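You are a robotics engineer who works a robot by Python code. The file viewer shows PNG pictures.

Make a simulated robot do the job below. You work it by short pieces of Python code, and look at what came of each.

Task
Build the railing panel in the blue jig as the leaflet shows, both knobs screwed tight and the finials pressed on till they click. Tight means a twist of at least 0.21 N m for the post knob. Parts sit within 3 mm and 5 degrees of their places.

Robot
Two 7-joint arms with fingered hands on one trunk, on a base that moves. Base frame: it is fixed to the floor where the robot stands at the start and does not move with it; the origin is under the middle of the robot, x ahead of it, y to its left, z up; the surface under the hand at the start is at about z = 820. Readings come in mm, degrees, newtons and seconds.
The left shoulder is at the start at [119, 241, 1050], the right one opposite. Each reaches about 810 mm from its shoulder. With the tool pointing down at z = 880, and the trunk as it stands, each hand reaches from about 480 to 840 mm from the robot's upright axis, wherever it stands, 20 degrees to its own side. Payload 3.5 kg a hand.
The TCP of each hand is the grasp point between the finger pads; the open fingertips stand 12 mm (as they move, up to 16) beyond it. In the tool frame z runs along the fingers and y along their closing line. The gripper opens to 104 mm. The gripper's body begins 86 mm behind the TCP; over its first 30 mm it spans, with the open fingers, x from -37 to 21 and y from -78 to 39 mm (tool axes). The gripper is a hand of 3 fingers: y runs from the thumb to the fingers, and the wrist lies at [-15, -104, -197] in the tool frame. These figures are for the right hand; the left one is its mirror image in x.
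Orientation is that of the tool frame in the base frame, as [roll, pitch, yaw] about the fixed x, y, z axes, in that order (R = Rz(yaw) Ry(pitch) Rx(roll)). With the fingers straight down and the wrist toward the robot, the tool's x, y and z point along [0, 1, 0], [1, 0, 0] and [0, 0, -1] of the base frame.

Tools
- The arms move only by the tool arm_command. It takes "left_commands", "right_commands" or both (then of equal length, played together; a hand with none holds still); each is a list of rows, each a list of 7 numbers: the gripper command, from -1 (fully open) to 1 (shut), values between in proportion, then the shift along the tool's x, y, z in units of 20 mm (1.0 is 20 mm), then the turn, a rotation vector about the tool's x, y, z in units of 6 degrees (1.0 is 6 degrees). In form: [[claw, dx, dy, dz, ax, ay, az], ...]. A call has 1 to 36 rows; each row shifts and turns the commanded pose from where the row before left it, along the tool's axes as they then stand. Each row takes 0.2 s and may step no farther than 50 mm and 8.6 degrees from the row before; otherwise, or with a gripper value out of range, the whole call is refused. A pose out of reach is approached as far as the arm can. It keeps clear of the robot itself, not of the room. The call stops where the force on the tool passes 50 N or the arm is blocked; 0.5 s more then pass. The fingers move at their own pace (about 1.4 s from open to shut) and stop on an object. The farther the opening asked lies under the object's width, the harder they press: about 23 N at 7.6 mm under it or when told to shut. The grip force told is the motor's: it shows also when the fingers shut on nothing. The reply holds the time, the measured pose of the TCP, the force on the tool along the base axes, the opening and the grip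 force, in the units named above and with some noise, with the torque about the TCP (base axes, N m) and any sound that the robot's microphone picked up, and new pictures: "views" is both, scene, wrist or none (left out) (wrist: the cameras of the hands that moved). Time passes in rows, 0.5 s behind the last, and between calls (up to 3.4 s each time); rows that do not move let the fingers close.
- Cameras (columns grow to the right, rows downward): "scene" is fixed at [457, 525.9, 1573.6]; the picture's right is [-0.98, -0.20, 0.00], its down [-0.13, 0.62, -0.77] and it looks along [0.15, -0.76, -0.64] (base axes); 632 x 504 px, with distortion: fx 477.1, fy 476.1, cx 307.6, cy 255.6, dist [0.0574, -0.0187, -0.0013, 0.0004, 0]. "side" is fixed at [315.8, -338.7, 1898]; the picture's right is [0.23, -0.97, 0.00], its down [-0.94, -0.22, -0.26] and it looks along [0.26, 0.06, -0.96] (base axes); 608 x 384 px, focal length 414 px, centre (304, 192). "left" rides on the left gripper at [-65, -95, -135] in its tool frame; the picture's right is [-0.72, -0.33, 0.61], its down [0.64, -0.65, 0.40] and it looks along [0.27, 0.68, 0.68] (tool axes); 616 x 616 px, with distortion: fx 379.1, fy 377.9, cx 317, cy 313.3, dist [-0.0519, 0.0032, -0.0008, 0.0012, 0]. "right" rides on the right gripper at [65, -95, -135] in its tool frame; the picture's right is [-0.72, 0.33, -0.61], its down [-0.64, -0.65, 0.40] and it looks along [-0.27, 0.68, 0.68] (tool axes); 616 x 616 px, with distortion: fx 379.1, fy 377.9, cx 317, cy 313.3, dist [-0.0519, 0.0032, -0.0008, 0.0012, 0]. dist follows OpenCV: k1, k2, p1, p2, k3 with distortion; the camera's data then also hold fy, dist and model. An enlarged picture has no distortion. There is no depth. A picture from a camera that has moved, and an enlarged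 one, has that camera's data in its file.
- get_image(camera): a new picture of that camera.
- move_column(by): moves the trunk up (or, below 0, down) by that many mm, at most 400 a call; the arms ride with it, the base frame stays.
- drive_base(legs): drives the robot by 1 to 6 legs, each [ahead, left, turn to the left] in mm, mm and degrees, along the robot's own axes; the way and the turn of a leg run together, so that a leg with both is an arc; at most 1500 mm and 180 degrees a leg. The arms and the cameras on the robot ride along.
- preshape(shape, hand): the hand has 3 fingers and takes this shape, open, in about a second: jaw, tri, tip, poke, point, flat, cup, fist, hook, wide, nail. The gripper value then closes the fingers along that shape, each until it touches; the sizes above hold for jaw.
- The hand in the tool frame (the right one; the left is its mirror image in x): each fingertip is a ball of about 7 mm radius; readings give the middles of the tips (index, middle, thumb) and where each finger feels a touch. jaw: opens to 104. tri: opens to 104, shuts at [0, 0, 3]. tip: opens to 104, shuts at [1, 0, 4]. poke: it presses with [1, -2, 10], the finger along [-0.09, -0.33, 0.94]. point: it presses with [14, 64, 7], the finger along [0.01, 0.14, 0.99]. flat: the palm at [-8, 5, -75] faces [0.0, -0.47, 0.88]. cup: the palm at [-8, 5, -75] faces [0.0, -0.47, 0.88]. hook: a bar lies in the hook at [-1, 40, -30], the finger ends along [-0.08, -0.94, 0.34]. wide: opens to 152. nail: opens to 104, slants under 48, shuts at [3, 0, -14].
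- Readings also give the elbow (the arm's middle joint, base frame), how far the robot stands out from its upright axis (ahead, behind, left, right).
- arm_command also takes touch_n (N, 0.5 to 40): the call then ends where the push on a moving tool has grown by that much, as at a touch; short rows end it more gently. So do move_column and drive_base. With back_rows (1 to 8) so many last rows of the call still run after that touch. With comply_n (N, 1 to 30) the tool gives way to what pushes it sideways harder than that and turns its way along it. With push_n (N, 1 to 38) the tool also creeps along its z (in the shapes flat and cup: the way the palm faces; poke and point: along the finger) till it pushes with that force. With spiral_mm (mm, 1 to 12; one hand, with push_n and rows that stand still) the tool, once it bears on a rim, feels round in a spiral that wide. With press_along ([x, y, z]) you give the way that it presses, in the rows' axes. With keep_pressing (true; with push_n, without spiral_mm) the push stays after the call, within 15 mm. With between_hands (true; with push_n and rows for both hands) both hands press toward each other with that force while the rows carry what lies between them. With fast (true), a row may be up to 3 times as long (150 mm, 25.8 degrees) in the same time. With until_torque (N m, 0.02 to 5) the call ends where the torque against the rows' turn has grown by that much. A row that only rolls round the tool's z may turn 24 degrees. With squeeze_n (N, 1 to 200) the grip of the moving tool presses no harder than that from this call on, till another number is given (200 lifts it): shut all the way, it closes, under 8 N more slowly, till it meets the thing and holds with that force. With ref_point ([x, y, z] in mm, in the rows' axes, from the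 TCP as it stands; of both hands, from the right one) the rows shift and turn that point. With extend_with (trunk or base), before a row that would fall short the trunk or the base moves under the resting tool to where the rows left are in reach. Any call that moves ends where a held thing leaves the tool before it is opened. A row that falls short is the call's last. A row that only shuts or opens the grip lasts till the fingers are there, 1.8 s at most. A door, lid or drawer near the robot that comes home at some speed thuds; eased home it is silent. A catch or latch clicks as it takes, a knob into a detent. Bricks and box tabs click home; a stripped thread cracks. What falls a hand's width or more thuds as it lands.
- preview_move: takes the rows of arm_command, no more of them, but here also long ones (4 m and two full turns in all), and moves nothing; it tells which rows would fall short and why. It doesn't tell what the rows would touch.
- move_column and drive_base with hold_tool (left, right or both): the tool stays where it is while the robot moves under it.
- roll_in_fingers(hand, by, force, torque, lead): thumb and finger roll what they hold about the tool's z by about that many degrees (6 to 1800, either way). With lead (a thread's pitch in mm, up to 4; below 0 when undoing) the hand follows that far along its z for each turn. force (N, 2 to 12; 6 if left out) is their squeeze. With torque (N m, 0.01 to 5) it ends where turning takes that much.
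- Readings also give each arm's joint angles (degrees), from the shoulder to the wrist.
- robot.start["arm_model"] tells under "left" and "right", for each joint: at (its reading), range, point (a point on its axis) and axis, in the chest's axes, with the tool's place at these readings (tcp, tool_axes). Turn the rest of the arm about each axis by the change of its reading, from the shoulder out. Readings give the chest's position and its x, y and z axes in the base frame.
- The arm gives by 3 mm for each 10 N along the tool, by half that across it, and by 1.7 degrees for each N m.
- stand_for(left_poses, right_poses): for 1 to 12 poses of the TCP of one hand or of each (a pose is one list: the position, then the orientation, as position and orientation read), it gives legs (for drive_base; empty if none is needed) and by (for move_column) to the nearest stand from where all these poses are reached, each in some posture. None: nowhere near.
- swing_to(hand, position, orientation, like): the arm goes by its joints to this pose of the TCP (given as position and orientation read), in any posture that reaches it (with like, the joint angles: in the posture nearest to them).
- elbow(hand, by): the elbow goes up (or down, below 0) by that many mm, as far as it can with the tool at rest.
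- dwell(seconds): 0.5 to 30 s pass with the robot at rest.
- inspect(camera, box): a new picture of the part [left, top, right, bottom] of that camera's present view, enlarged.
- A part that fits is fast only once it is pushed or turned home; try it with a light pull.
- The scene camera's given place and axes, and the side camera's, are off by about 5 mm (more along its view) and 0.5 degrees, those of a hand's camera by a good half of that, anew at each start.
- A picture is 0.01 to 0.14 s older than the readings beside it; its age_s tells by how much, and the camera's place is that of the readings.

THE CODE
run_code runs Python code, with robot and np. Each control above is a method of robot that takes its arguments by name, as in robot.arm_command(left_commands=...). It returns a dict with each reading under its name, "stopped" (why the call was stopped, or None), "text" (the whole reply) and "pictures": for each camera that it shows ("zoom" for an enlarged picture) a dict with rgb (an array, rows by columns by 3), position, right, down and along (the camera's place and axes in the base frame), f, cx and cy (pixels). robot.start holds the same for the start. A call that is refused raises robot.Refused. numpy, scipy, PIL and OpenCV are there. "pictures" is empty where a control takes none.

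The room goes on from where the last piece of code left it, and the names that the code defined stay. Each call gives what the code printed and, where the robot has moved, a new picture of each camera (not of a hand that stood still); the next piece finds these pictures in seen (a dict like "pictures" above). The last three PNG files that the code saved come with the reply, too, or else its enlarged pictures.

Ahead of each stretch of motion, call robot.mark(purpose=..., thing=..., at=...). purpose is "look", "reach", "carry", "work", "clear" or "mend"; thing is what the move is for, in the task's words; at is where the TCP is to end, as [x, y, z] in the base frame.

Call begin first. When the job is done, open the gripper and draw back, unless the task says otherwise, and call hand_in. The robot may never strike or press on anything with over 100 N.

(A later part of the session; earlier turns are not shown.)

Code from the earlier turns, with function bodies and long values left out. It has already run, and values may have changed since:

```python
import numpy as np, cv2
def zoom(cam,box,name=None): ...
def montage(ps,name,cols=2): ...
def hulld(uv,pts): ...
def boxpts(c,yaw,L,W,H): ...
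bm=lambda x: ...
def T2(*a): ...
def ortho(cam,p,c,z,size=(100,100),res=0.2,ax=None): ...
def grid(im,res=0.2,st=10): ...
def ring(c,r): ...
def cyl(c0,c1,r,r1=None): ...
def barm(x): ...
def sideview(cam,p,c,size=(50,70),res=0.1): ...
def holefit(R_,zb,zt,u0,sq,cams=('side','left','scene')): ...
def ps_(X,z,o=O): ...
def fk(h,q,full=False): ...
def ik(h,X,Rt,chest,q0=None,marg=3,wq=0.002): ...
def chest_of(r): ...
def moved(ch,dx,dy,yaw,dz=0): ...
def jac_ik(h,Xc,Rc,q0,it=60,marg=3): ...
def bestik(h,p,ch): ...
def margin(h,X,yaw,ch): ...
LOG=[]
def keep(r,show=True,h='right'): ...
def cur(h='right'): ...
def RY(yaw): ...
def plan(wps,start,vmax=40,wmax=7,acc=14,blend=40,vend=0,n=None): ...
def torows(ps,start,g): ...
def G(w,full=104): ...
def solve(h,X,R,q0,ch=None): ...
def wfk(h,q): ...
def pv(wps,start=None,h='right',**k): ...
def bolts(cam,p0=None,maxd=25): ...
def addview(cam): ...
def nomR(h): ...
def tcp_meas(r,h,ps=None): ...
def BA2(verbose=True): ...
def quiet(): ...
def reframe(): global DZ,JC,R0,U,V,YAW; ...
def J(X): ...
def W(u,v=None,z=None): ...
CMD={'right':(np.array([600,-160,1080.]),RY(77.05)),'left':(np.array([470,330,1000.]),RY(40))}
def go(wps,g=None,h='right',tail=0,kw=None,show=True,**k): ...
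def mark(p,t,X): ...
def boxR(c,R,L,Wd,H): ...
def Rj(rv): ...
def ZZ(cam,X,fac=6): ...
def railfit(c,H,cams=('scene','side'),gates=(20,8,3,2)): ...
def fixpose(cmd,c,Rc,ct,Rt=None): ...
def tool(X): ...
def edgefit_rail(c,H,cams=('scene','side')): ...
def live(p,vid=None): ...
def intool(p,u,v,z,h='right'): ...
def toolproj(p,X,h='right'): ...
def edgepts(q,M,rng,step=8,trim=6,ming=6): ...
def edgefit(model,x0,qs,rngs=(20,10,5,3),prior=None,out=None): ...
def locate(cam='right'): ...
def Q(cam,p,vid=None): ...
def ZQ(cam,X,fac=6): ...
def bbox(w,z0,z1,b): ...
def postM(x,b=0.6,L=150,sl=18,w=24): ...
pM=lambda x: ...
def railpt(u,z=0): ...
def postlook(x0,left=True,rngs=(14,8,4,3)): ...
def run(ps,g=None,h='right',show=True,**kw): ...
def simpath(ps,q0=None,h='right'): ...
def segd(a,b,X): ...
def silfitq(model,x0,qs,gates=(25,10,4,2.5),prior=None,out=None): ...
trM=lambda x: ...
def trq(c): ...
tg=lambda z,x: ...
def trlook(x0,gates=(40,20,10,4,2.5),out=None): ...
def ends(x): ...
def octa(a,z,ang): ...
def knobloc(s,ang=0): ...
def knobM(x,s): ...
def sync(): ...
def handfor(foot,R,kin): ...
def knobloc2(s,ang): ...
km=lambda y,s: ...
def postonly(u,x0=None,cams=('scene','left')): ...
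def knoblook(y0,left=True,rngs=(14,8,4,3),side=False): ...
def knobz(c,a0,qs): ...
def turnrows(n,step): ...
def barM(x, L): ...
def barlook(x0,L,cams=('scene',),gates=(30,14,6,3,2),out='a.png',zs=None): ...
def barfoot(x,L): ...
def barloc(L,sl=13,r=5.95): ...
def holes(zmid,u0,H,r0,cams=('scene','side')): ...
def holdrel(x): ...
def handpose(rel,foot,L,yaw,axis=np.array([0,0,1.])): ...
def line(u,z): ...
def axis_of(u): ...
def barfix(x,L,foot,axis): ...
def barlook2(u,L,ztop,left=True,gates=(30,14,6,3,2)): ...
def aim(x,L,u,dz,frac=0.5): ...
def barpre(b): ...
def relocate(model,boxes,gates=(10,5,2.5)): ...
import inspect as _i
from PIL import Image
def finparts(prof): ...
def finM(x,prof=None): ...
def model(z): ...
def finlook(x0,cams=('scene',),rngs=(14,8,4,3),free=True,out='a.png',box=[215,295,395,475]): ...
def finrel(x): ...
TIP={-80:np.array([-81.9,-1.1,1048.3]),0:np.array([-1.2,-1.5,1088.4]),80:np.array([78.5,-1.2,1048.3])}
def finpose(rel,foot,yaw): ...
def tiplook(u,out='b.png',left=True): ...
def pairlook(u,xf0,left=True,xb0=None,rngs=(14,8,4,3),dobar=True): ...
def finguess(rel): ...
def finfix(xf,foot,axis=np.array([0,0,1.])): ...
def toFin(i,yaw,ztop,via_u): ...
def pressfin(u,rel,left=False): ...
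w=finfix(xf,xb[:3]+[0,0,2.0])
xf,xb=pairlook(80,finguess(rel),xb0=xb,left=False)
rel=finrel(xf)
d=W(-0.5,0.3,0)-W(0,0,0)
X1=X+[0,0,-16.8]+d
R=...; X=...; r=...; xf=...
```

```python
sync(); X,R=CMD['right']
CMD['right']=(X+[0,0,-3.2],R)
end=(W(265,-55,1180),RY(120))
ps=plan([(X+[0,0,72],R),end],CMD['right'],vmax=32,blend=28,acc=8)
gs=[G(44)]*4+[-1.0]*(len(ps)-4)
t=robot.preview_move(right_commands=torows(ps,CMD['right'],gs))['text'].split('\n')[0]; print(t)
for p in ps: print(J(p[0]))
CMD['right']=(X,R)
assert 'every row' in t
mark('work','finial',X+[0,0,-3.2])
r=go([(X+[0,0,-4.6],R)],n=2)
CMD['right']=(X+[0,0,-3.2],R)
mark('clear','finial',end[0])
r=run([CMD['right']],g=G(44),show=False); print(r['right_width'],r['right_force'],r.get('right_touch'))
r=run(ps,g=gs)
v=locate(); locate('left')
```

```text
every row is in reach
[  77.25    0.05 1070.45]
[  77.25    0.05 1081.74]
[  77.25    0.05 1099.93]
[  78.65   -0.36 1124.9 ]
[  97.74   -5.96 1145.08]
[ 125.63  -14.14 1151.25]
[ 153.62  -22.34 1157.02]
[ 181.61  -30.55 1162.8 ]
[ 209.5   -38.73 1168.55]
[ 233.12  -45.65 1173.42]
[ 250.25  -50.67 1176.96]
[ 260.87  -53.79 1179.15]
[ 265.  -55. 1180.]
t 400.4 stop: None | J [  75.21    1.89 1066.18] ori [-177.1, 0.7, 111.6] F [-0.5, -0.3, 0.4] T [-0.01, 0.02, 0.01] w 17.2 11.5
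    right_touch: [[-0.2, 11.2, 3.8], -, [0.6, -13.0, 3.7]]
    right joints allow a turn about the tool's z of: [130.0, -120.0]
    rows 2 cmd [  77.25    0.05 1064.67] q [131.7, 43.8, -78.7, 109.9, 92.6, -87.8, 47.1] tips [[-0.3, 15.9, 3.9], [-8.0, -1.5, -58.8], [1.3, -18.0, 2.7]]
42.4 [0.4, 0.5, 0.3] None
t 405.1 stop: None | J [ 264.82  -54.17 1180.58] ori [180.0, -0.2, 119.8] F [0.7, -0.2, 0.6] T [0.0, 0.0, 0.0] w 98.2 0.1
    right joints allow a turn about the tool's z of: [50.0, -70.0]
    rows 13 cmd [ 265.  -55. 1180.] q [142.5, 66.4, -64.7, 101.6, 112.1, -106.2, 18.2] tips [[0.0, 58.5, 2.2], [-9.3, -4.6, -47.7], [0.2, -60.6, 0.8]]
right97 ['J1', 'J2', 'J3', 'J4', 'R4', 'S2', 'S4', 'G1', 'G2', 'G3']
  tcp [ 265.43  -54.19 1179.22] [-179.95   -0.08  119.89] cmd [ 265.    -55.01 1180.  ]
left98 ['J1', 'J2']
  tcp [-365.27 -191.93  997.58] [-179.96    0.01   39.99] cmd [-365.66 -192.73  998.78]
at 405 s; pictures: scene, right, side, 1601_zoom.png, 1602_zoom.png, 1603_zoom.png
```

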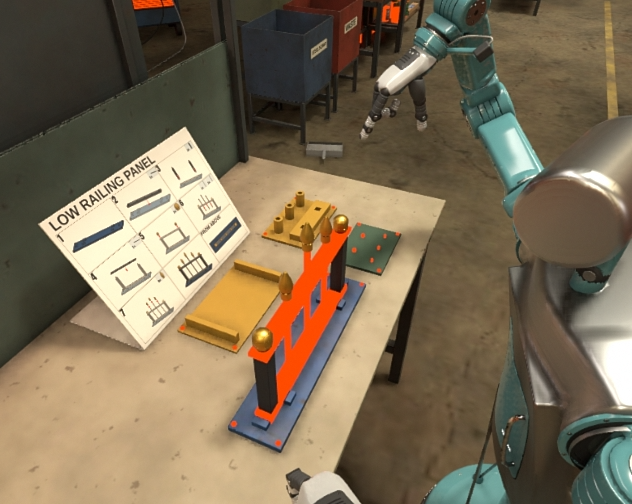

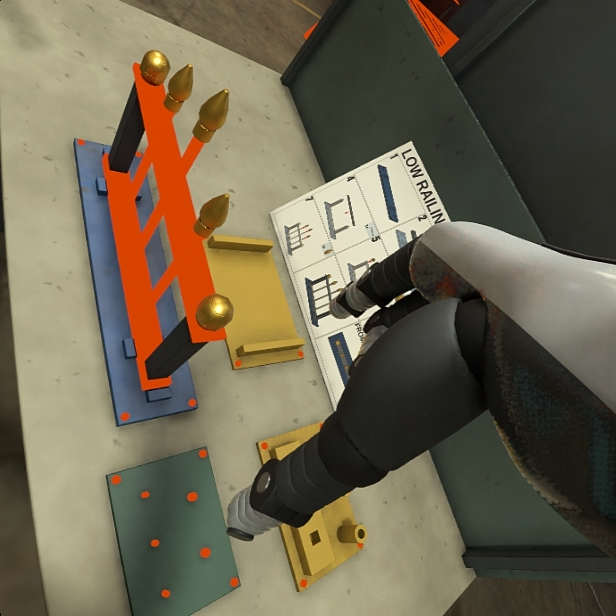

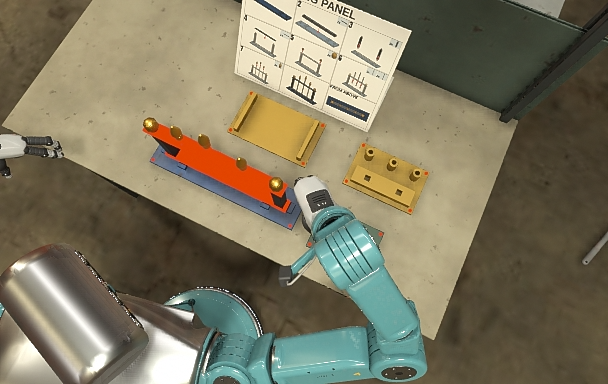

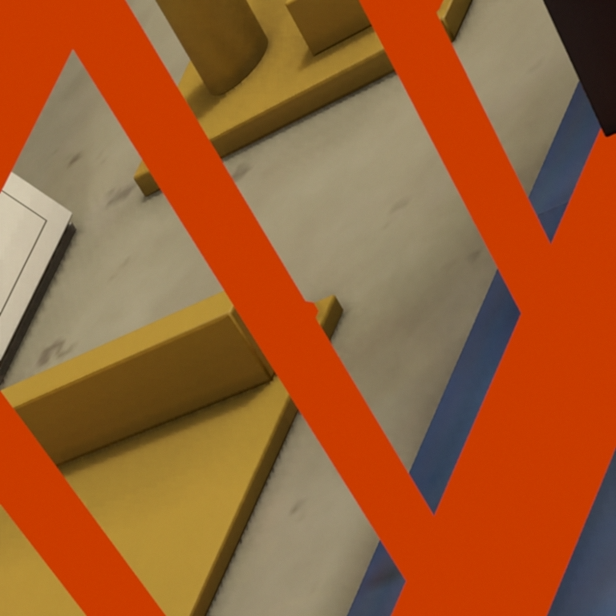

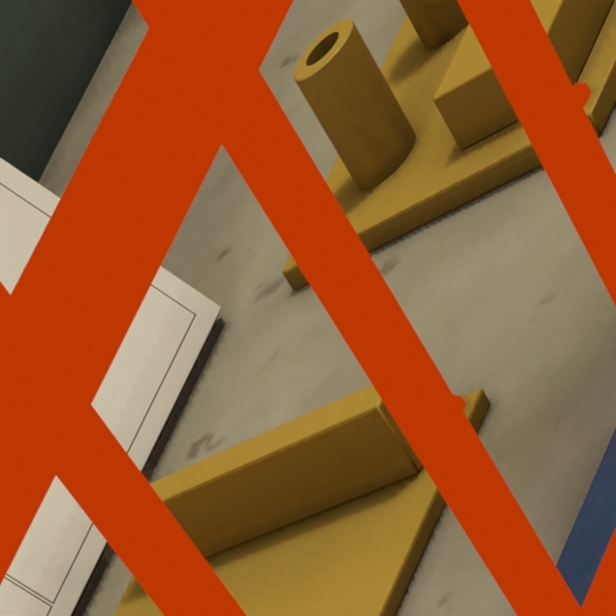

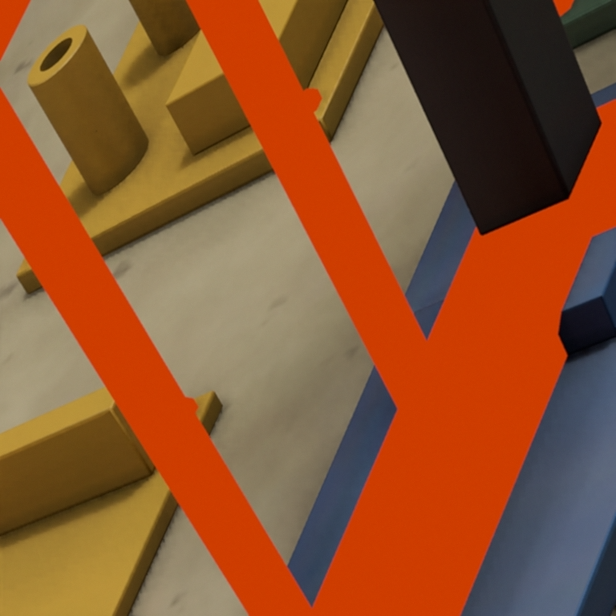

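```python
ims=[]
for u in (-80,0,80):
    z0_=1075.6 if u==0 else 1035.6
    c=W(u,0,z0_+24)
    qs=[ZQ('right',c,6),ZQ('scene',c,6),ZQ('side',c,6)]
    x0=np.array([u-1,-1,z0_,0,0.])
    xx=edgefit(finM,x0,qs,rngs=(12,7,4,3),prior=lambda x:(x-x0)/np.array([3,3,2,2,2]),out='a.png')
    ims.append(np.array(Image.open('a.png'))[:616])
montage(ims,'a.png',1)
```

```text
efit [ -80.95   -0.03 1035.81    0.02   -0.17] inliers 215 / 237 sd [0.08 0.05 0.04 0.09 0.13]
efit [  -1.08   -0.39 1075.85   -0.07   -0.05] inliers 209 / 239 sd [0.08 0.05 0.05 0.09 0.13]
efit [  79.15   -0.52 1035.82   -0.01    0.01] inliers 191 / 221 sd [0.07 0.06 0.07 0.11 0.13]
at 405 s; pictures: a.png
```

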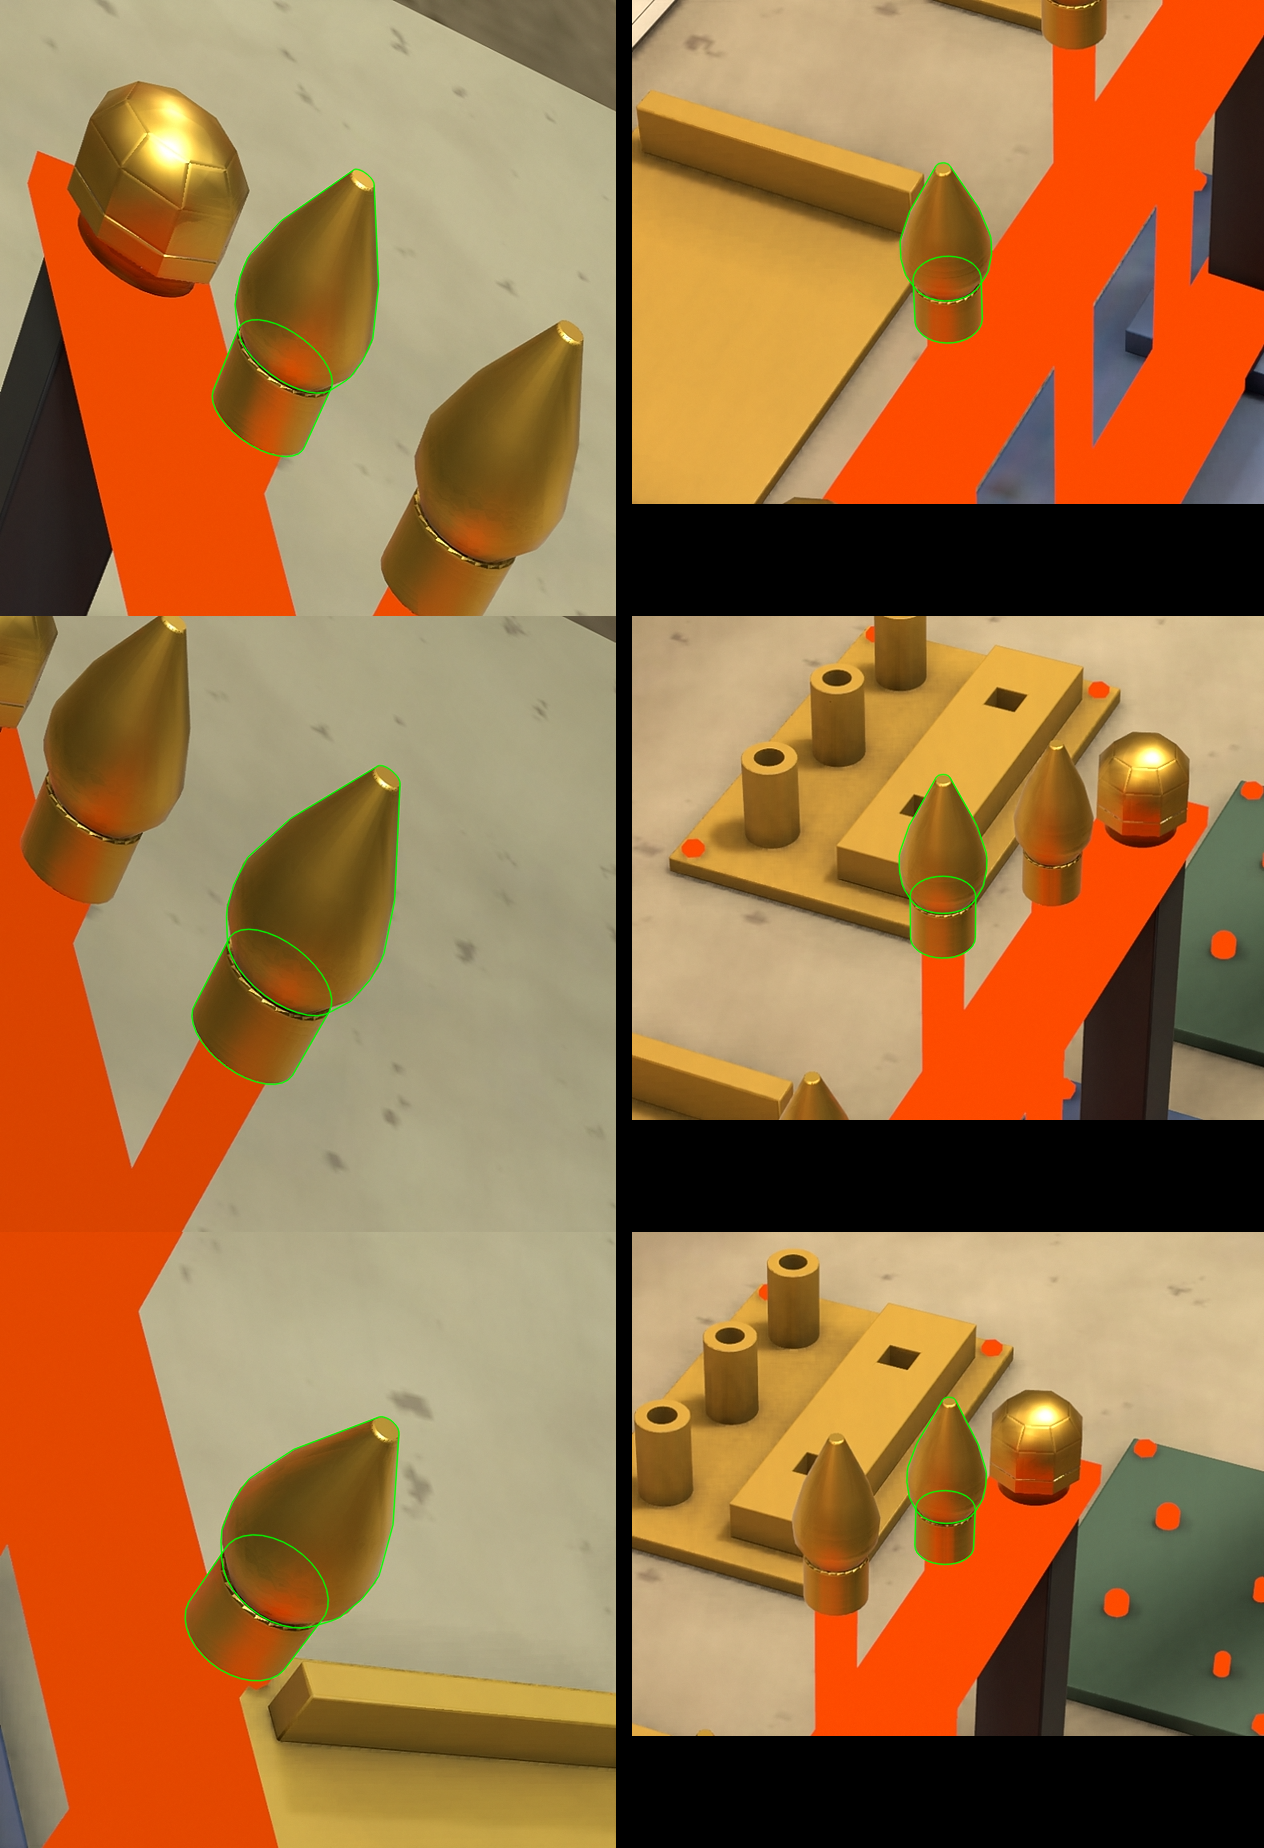

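```python
for u in (-160,160):
    postonly(u,cams=('scene','left','side','right'))
qs=[ZQ(c,W(u,0,1000),6 if c!='right' else 4) for c in ('scene','side','right') for u in (-170,170)]
xt=silfitq(trM,[-1,-1,1000.6,0,0,0],qs,gates=(6,3,1.5,1),out='a.png')
qs=[ZQ(c,W(u,0,838),6 if c!='right' else 4) for c in ('scene','side','right') for u in (-170,170)]
xr=silfitq(lambda x:boxR(W(x[:3]),Rj(x[3:6]),360,32,16),[-0.6,0,838.5,0,0,0],qs,gates=(6,3,1.5,1),out='b.png')
montage([zoom('right',[40,30,340,430]),zoom('scene',[165,235,225,295]),zoom('right',[285,255,365,335])],'g.png',3)
```

```text
efit [-160.61   -0.01   -0.23    0.23   -0.57] inliers 497 / 523 sd [0.05 0.06 0.06 0.05 0.25]
stud [-159.93    0.66 1013.6 ]
efit [159.27  -0.5   -0.12  -0.09  -0.94] inliers 291 / 304 sd [0.1  0.07 0.06 0.09 0.38]
stud [ 159.01   -0.14 1013.6 ]
sfit [  -1.15   -0.77 1000.41   -0.12   -0.01   -0.07] rms 0.24 [174, 125, 136, 120, 170, 208] sd [0.04 0.03 0.05 0.18 0.02 0.01]
sfit [ -0.61  -0.26 838.67   0.26  -0.01  -0.11] rms 0.23 [107, 115, 118, 112, 153, 183] sd [0.05 0.05 0.13 0.33 0.04 0.01]
at 405 s; pictures: a.png, b.png, g.png
```

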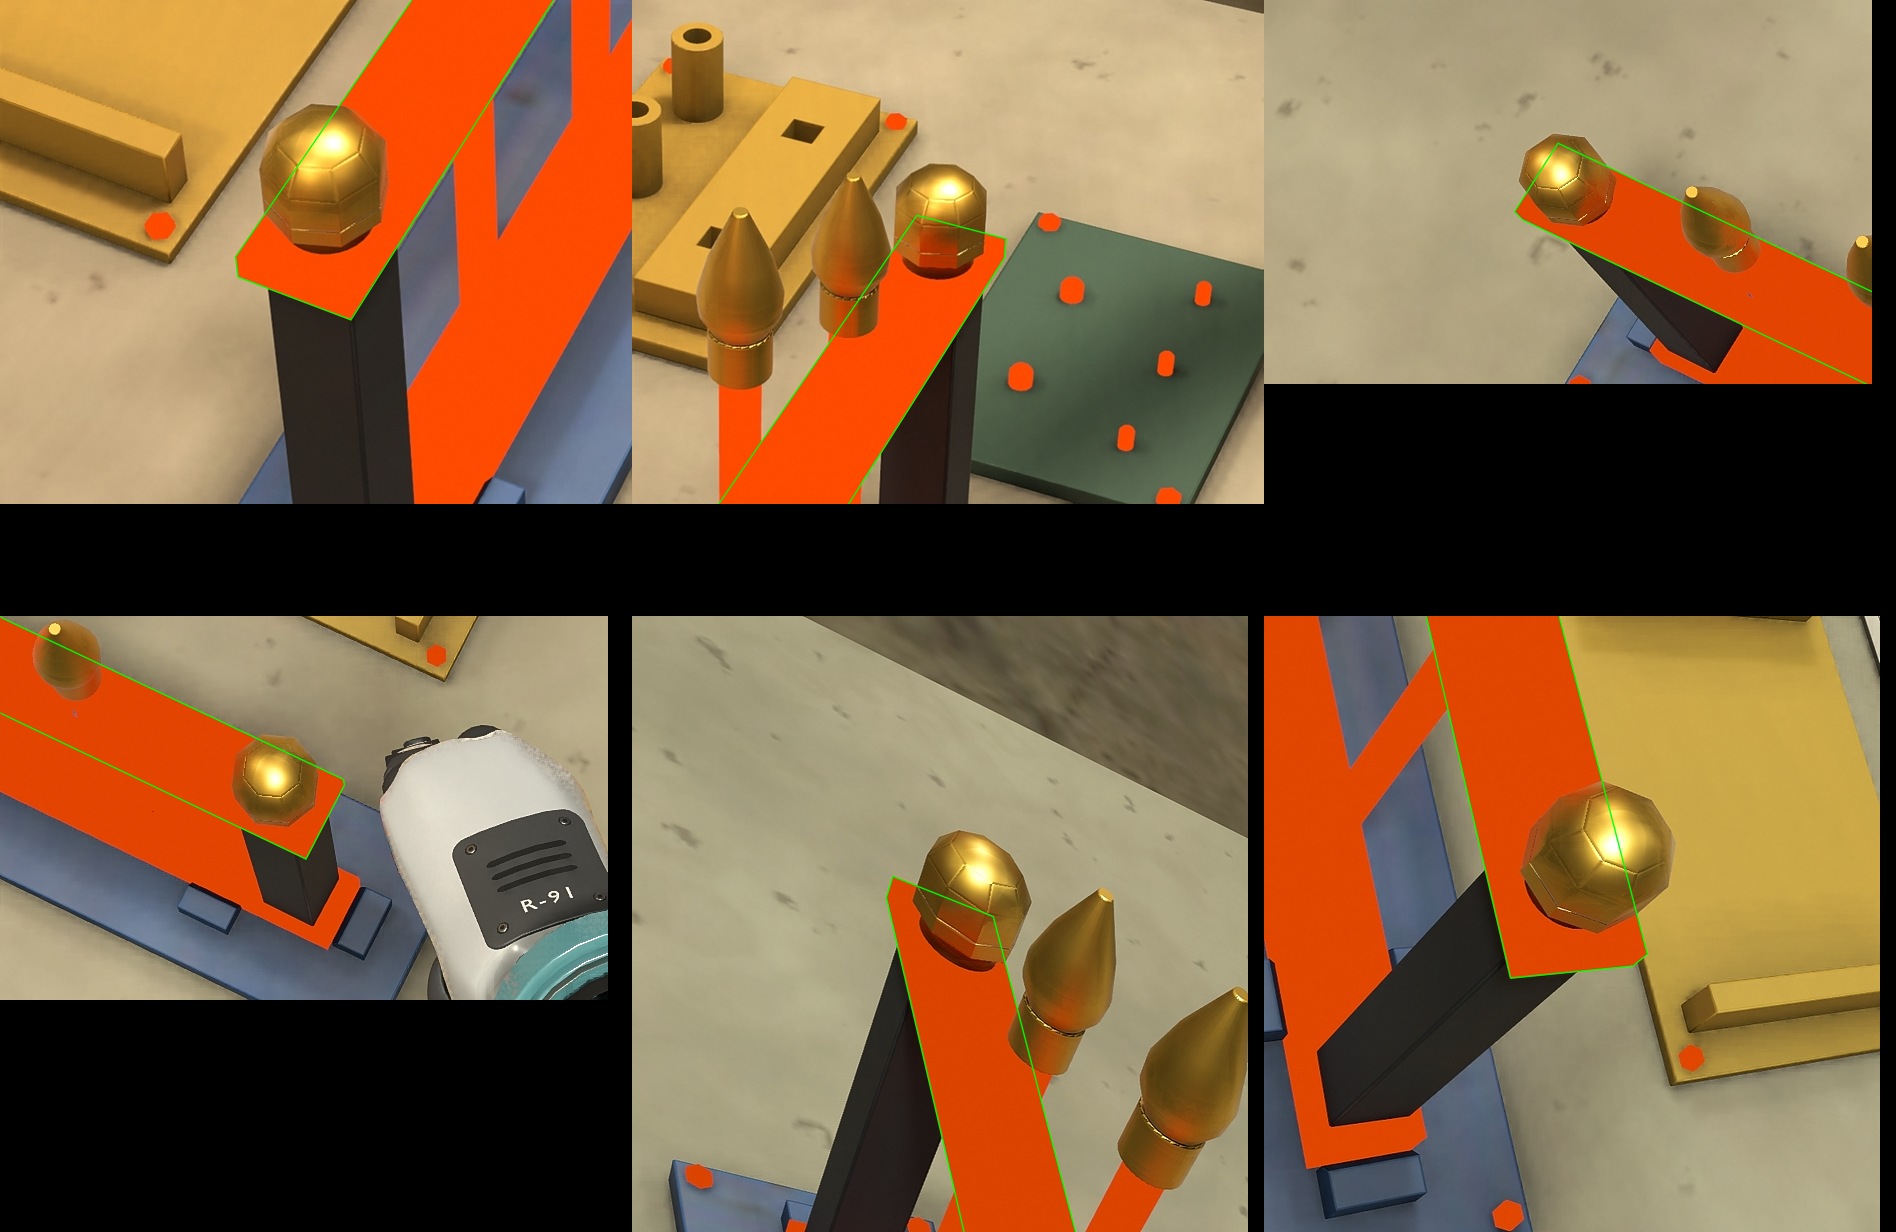

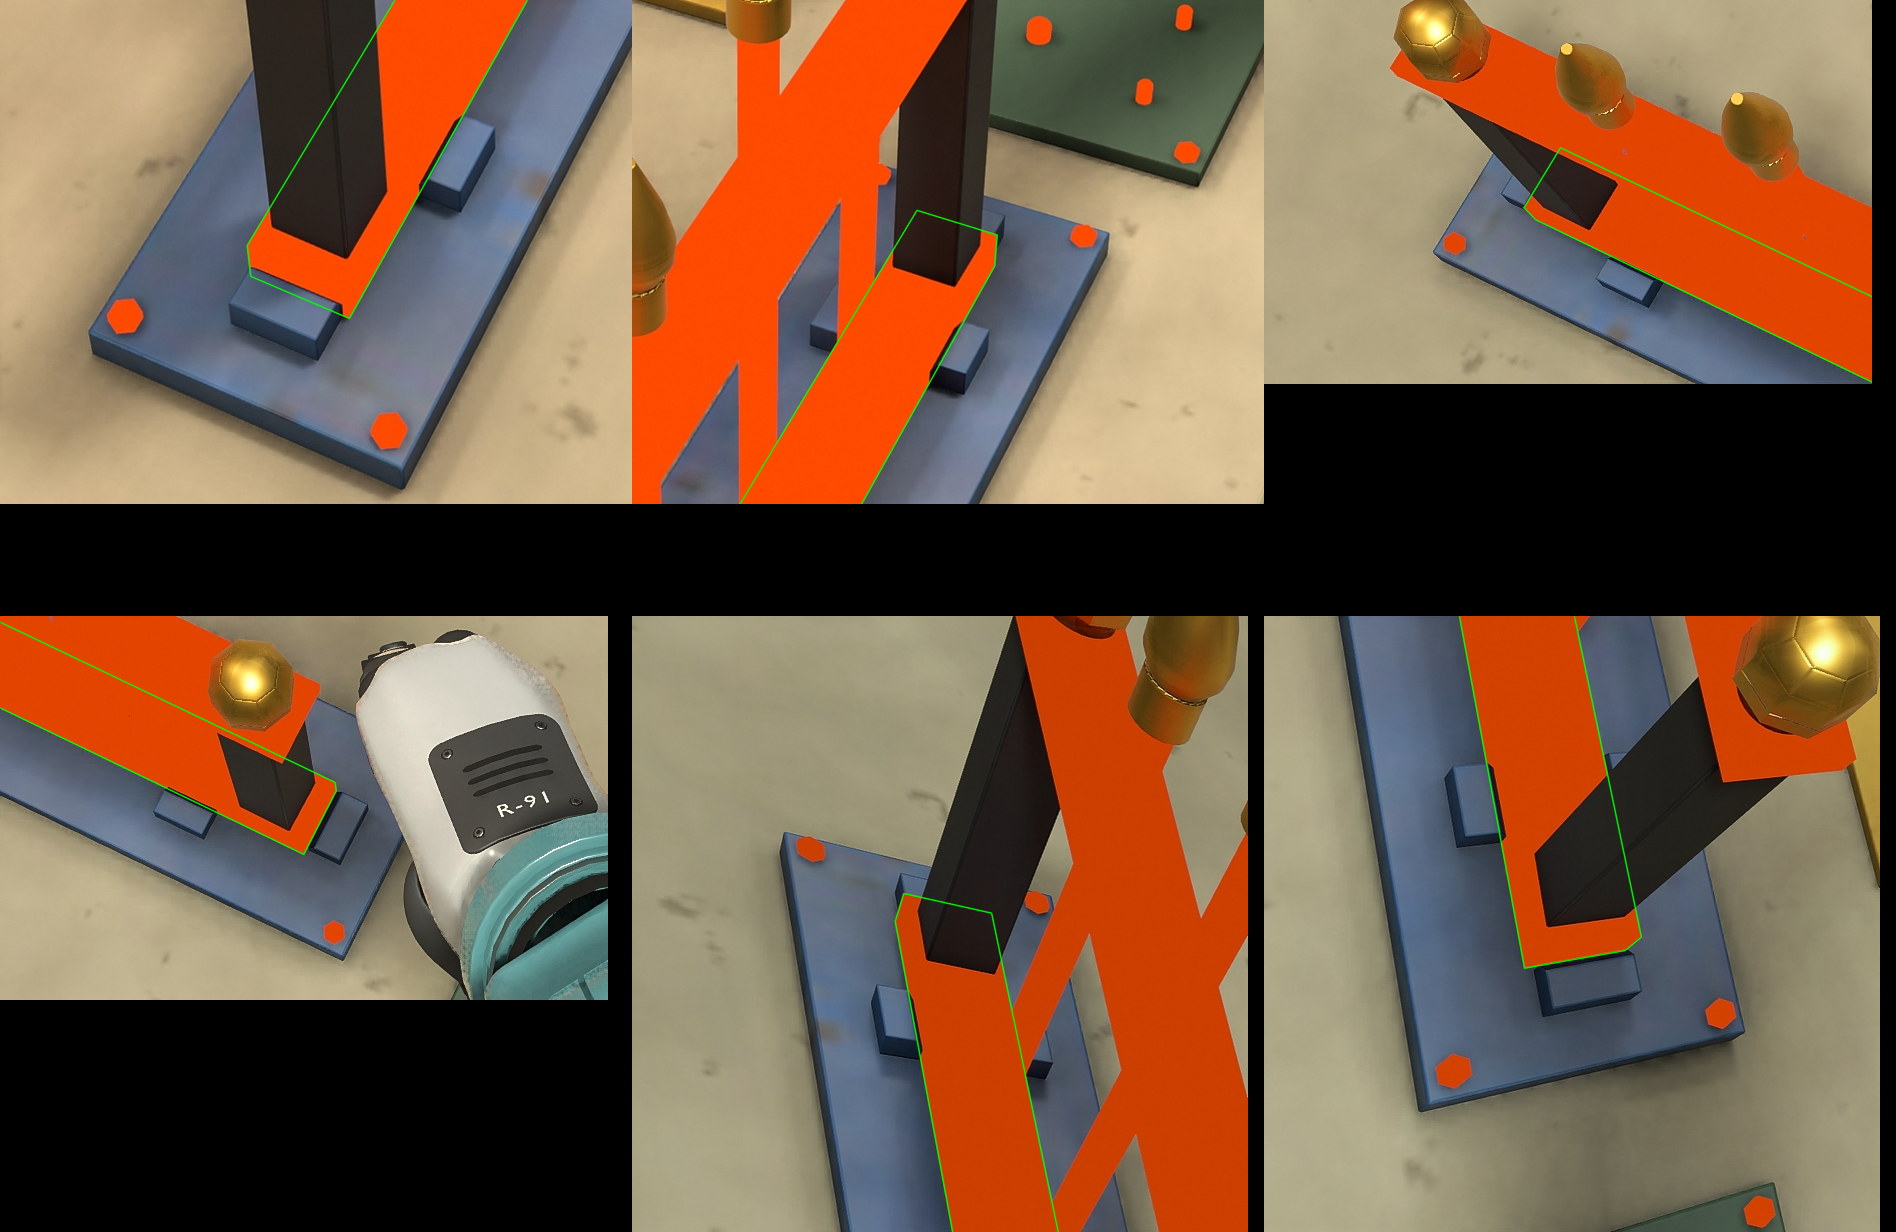

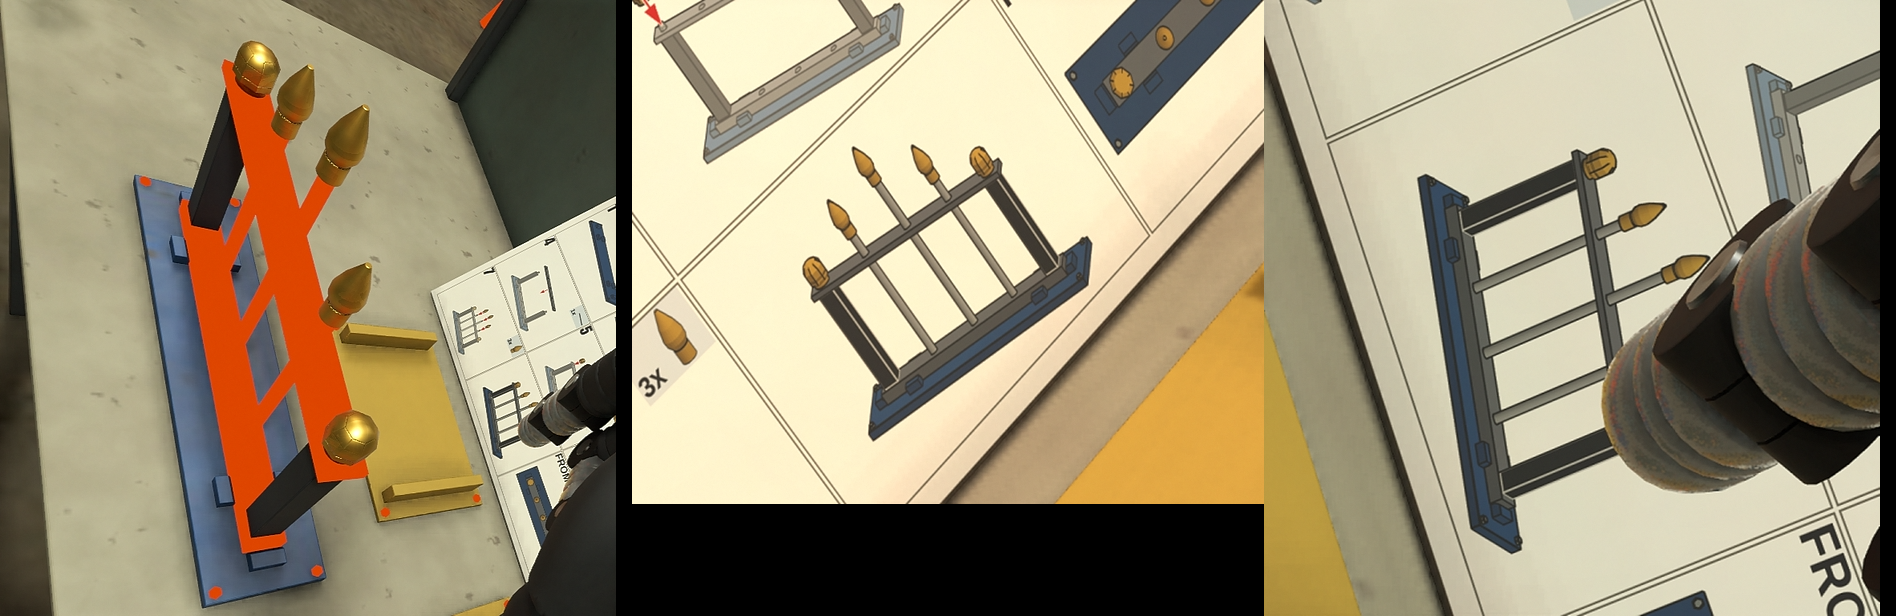

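```python
for L_ in LOG:
    t=L_.get('text','')
    ls=[l for l in t.split('\n') if any(k in l for k in ('heard','roll','N m','torque against','slip'))]
    tq=L_.get('right_torque')
    if ls or (tq and abs(tq[2])>0.15): print(L_.get('time_s'),tq,L_.get('stopped'),'|',ls)
print(max(np.linalg.norm(L_['right_force']) for L_ in LOG if 'right_force' in L_))
```

```text
114.8 [0.01, 0.0, 0.04] None | ['fingers rolled: 358.0']
161.0 [0.0, 0.03, -0.02] the twist at the wrist rose to the torque asked for | ['fingers rolled: 599.0']
195.7 [0.02, 0.05, 0.01] None | ['fingers rolled: 358.0']
257.6 [0.0, 0.01, 0.02] None | ['fingers rolled: 720.0']
266.2 [0.01, -0.02, 0.42] stopped in row 10 (right hand): the torque grew by the amount asked; the commanded pose is now the measured one | []
353.2 [0.02, -0.03, -0.02] None | ['heard: snap']
375.9 [0.01, 0.03, -0.02] None | ['heard: snap']
397.8 [0.02, 0.02, 0.02] None | ['heard: snap']
14.162979912433682
at 405 s; pictures: none, as the robot has not moved
```

```python
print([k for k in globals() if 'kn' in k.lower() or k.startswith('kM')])
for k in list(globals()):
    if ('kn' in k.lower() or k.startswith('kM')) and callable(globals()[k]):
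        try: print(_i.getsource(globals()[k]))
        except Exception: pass
qs=[ZQ('left',W(-160,0,1012),6),ZQ('right',W(-160,0,1015),9),ZQ('scene',W(-160,0,1015),9),ZQ('left',W(160,0,1012),8),ZQ('right',W(160,0,1015),8),ZQ('scene',W(160,0,1015),9)]
montage(qs,'g.png',3)
```

```text
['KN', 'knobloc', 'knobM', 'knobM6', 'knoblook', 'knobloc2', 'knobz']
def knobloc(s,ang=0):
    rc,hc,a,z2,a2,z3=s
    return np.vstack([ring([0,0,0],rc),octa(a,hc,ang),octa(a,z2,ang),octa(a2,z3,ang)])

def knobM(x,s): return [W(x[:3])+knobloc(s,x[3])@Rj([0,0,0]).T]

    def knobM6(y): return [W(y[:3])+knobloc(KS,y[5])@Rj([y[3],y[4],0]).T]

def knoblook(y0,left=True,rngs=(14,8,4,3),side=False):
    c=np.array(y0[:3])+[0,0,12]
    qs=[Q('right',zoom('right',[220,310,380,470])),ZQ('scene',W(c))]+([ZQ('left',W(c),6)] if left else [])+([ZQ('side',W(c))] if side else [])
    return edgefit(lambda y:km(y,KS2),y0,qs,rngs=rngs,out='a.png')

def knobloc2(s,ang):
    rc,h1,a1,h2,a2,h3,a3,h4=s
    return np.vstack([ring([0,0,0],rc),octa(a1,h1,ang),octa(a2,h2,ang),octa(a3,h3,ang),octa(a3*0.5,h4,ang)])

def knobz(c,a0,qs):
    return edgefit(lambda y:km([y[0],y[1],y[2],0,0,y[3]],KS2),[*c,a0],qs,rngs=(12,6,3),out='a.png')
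at 405 s; pictures: g.png
```

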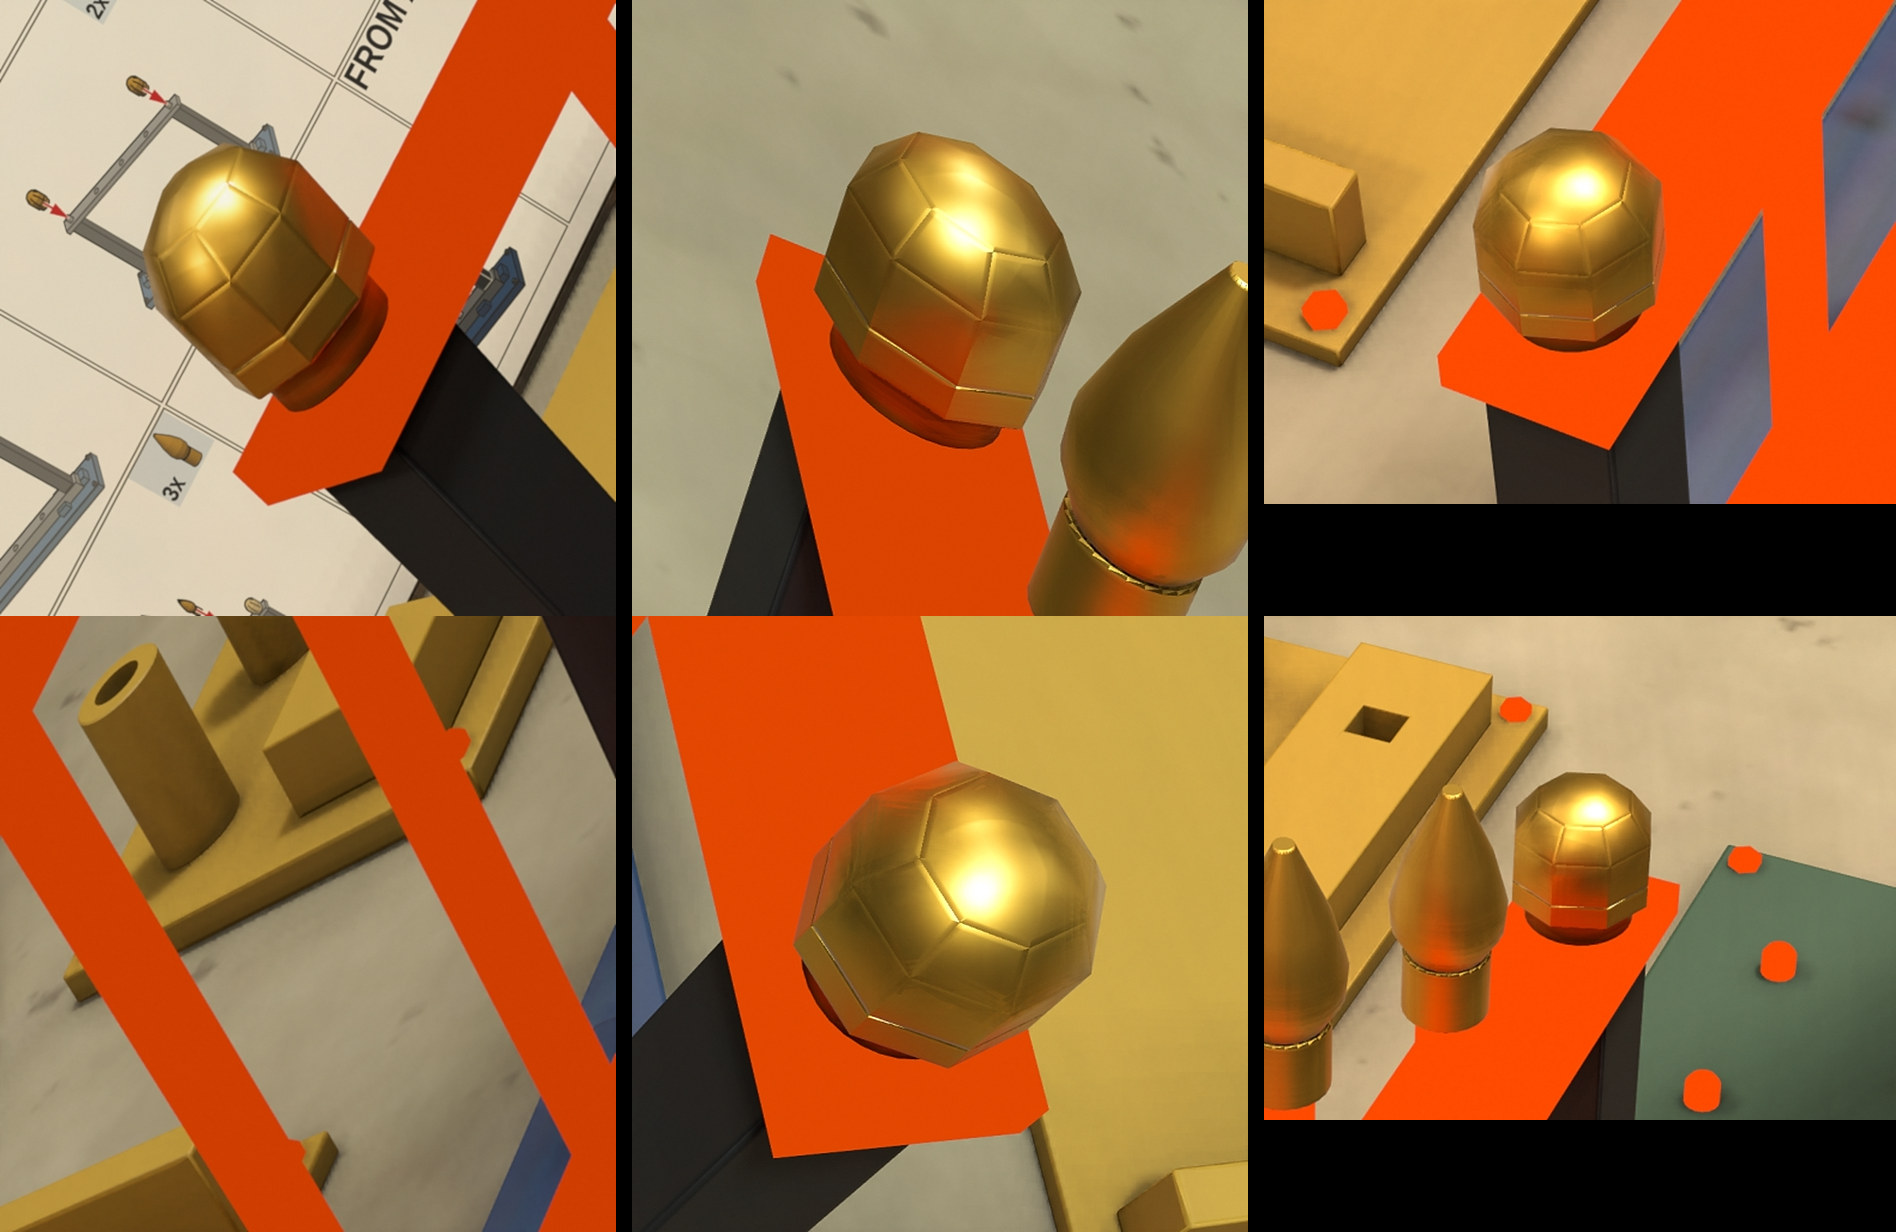

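```python
for u in (-160,160):
    c=W(u,0,1018)
    qs=[ZQ('right',c,6),ZQ('scene',c,6),ZQ('side',c,6)]+([ZQ('left',c,6)] if u<0 else [])
    for a0 in (0,15,30):
        knobz([u-0.6,0,1004.6],a0,qs)
```

```text
efit [-160.46    0.18 1004.62   20.31] inliers 127 / 181 sd [0.05 0.04 0.05 0.56]
efit [-160.47    0.19 1004.61   20.59] inliers 120 / 181 sd [0.06 0.04 0.06 0.55]
efit [-160.46    0.19 1004.63   20.47] inliers 126 / 181 sd [0.06 0.04 0.05 0.56]
efit [ 159.15   -0.07 1004.42   20.68] inliers 92 / 132 sd [0.06 0.07 0.1  0.73]
efit [ 159.15   -0.07 1004.42   20.65] inliers 91 / 132 sd [0.06 0.07 0.1  0.74]
efit [ 159.16   -0.07 1004.42   20.66] inliers 92 / 132 sd [0.06 0.07 0.1  0.73]
at 405 s; pictures: a.png
```

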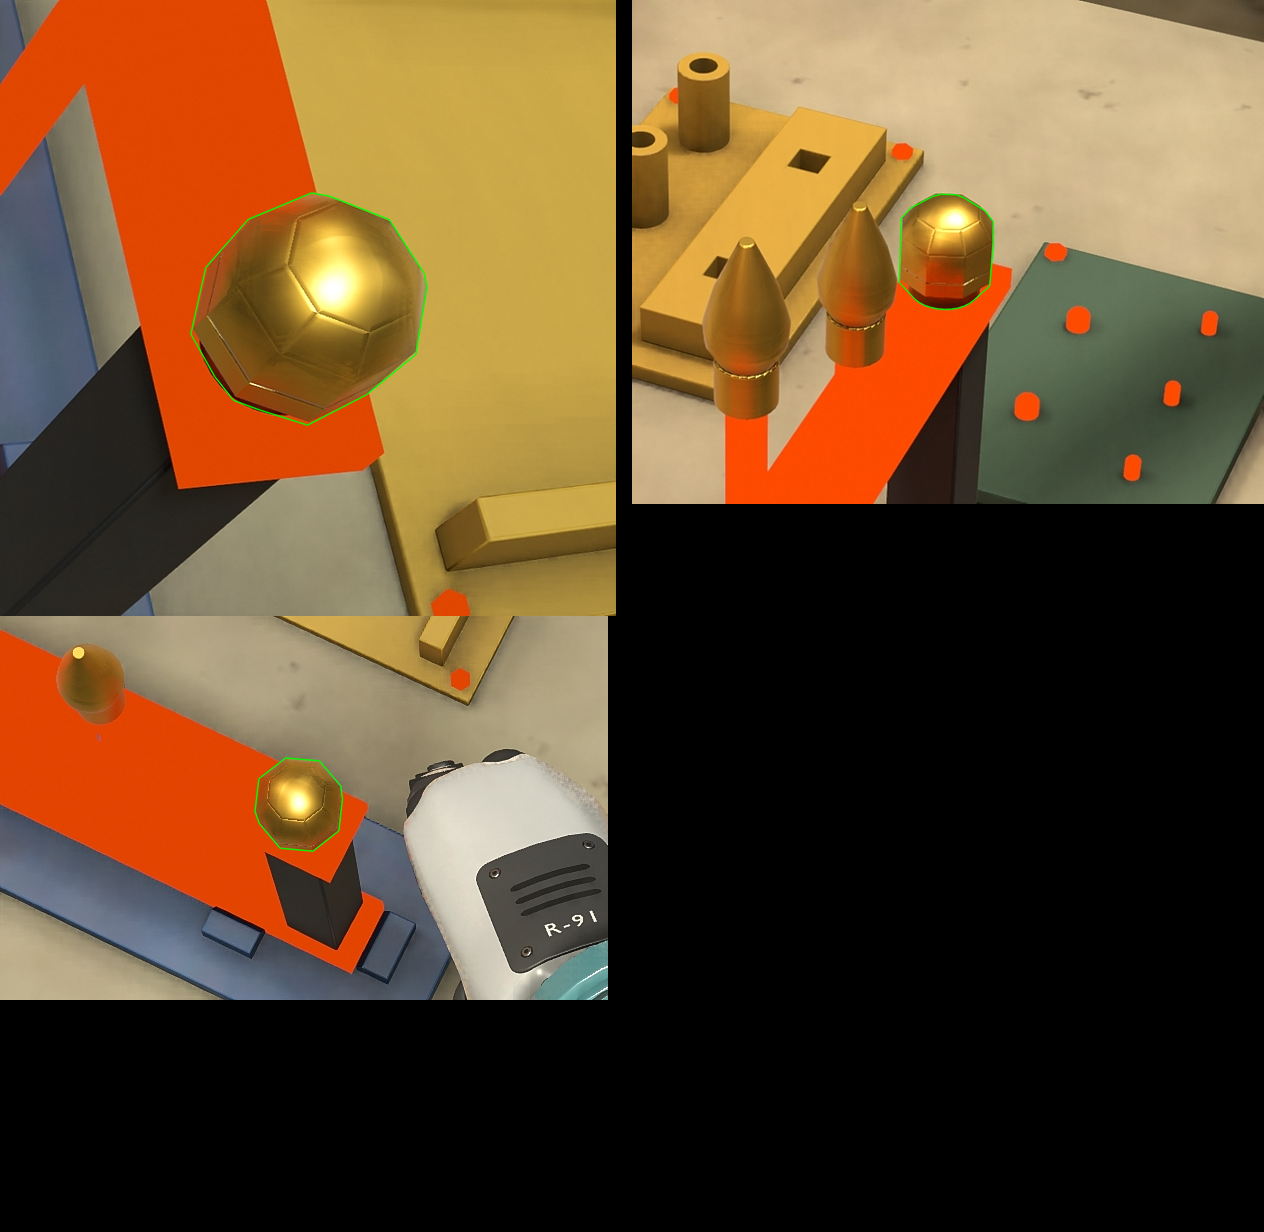

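Request:
hand_in()

```text
Handed in.
```

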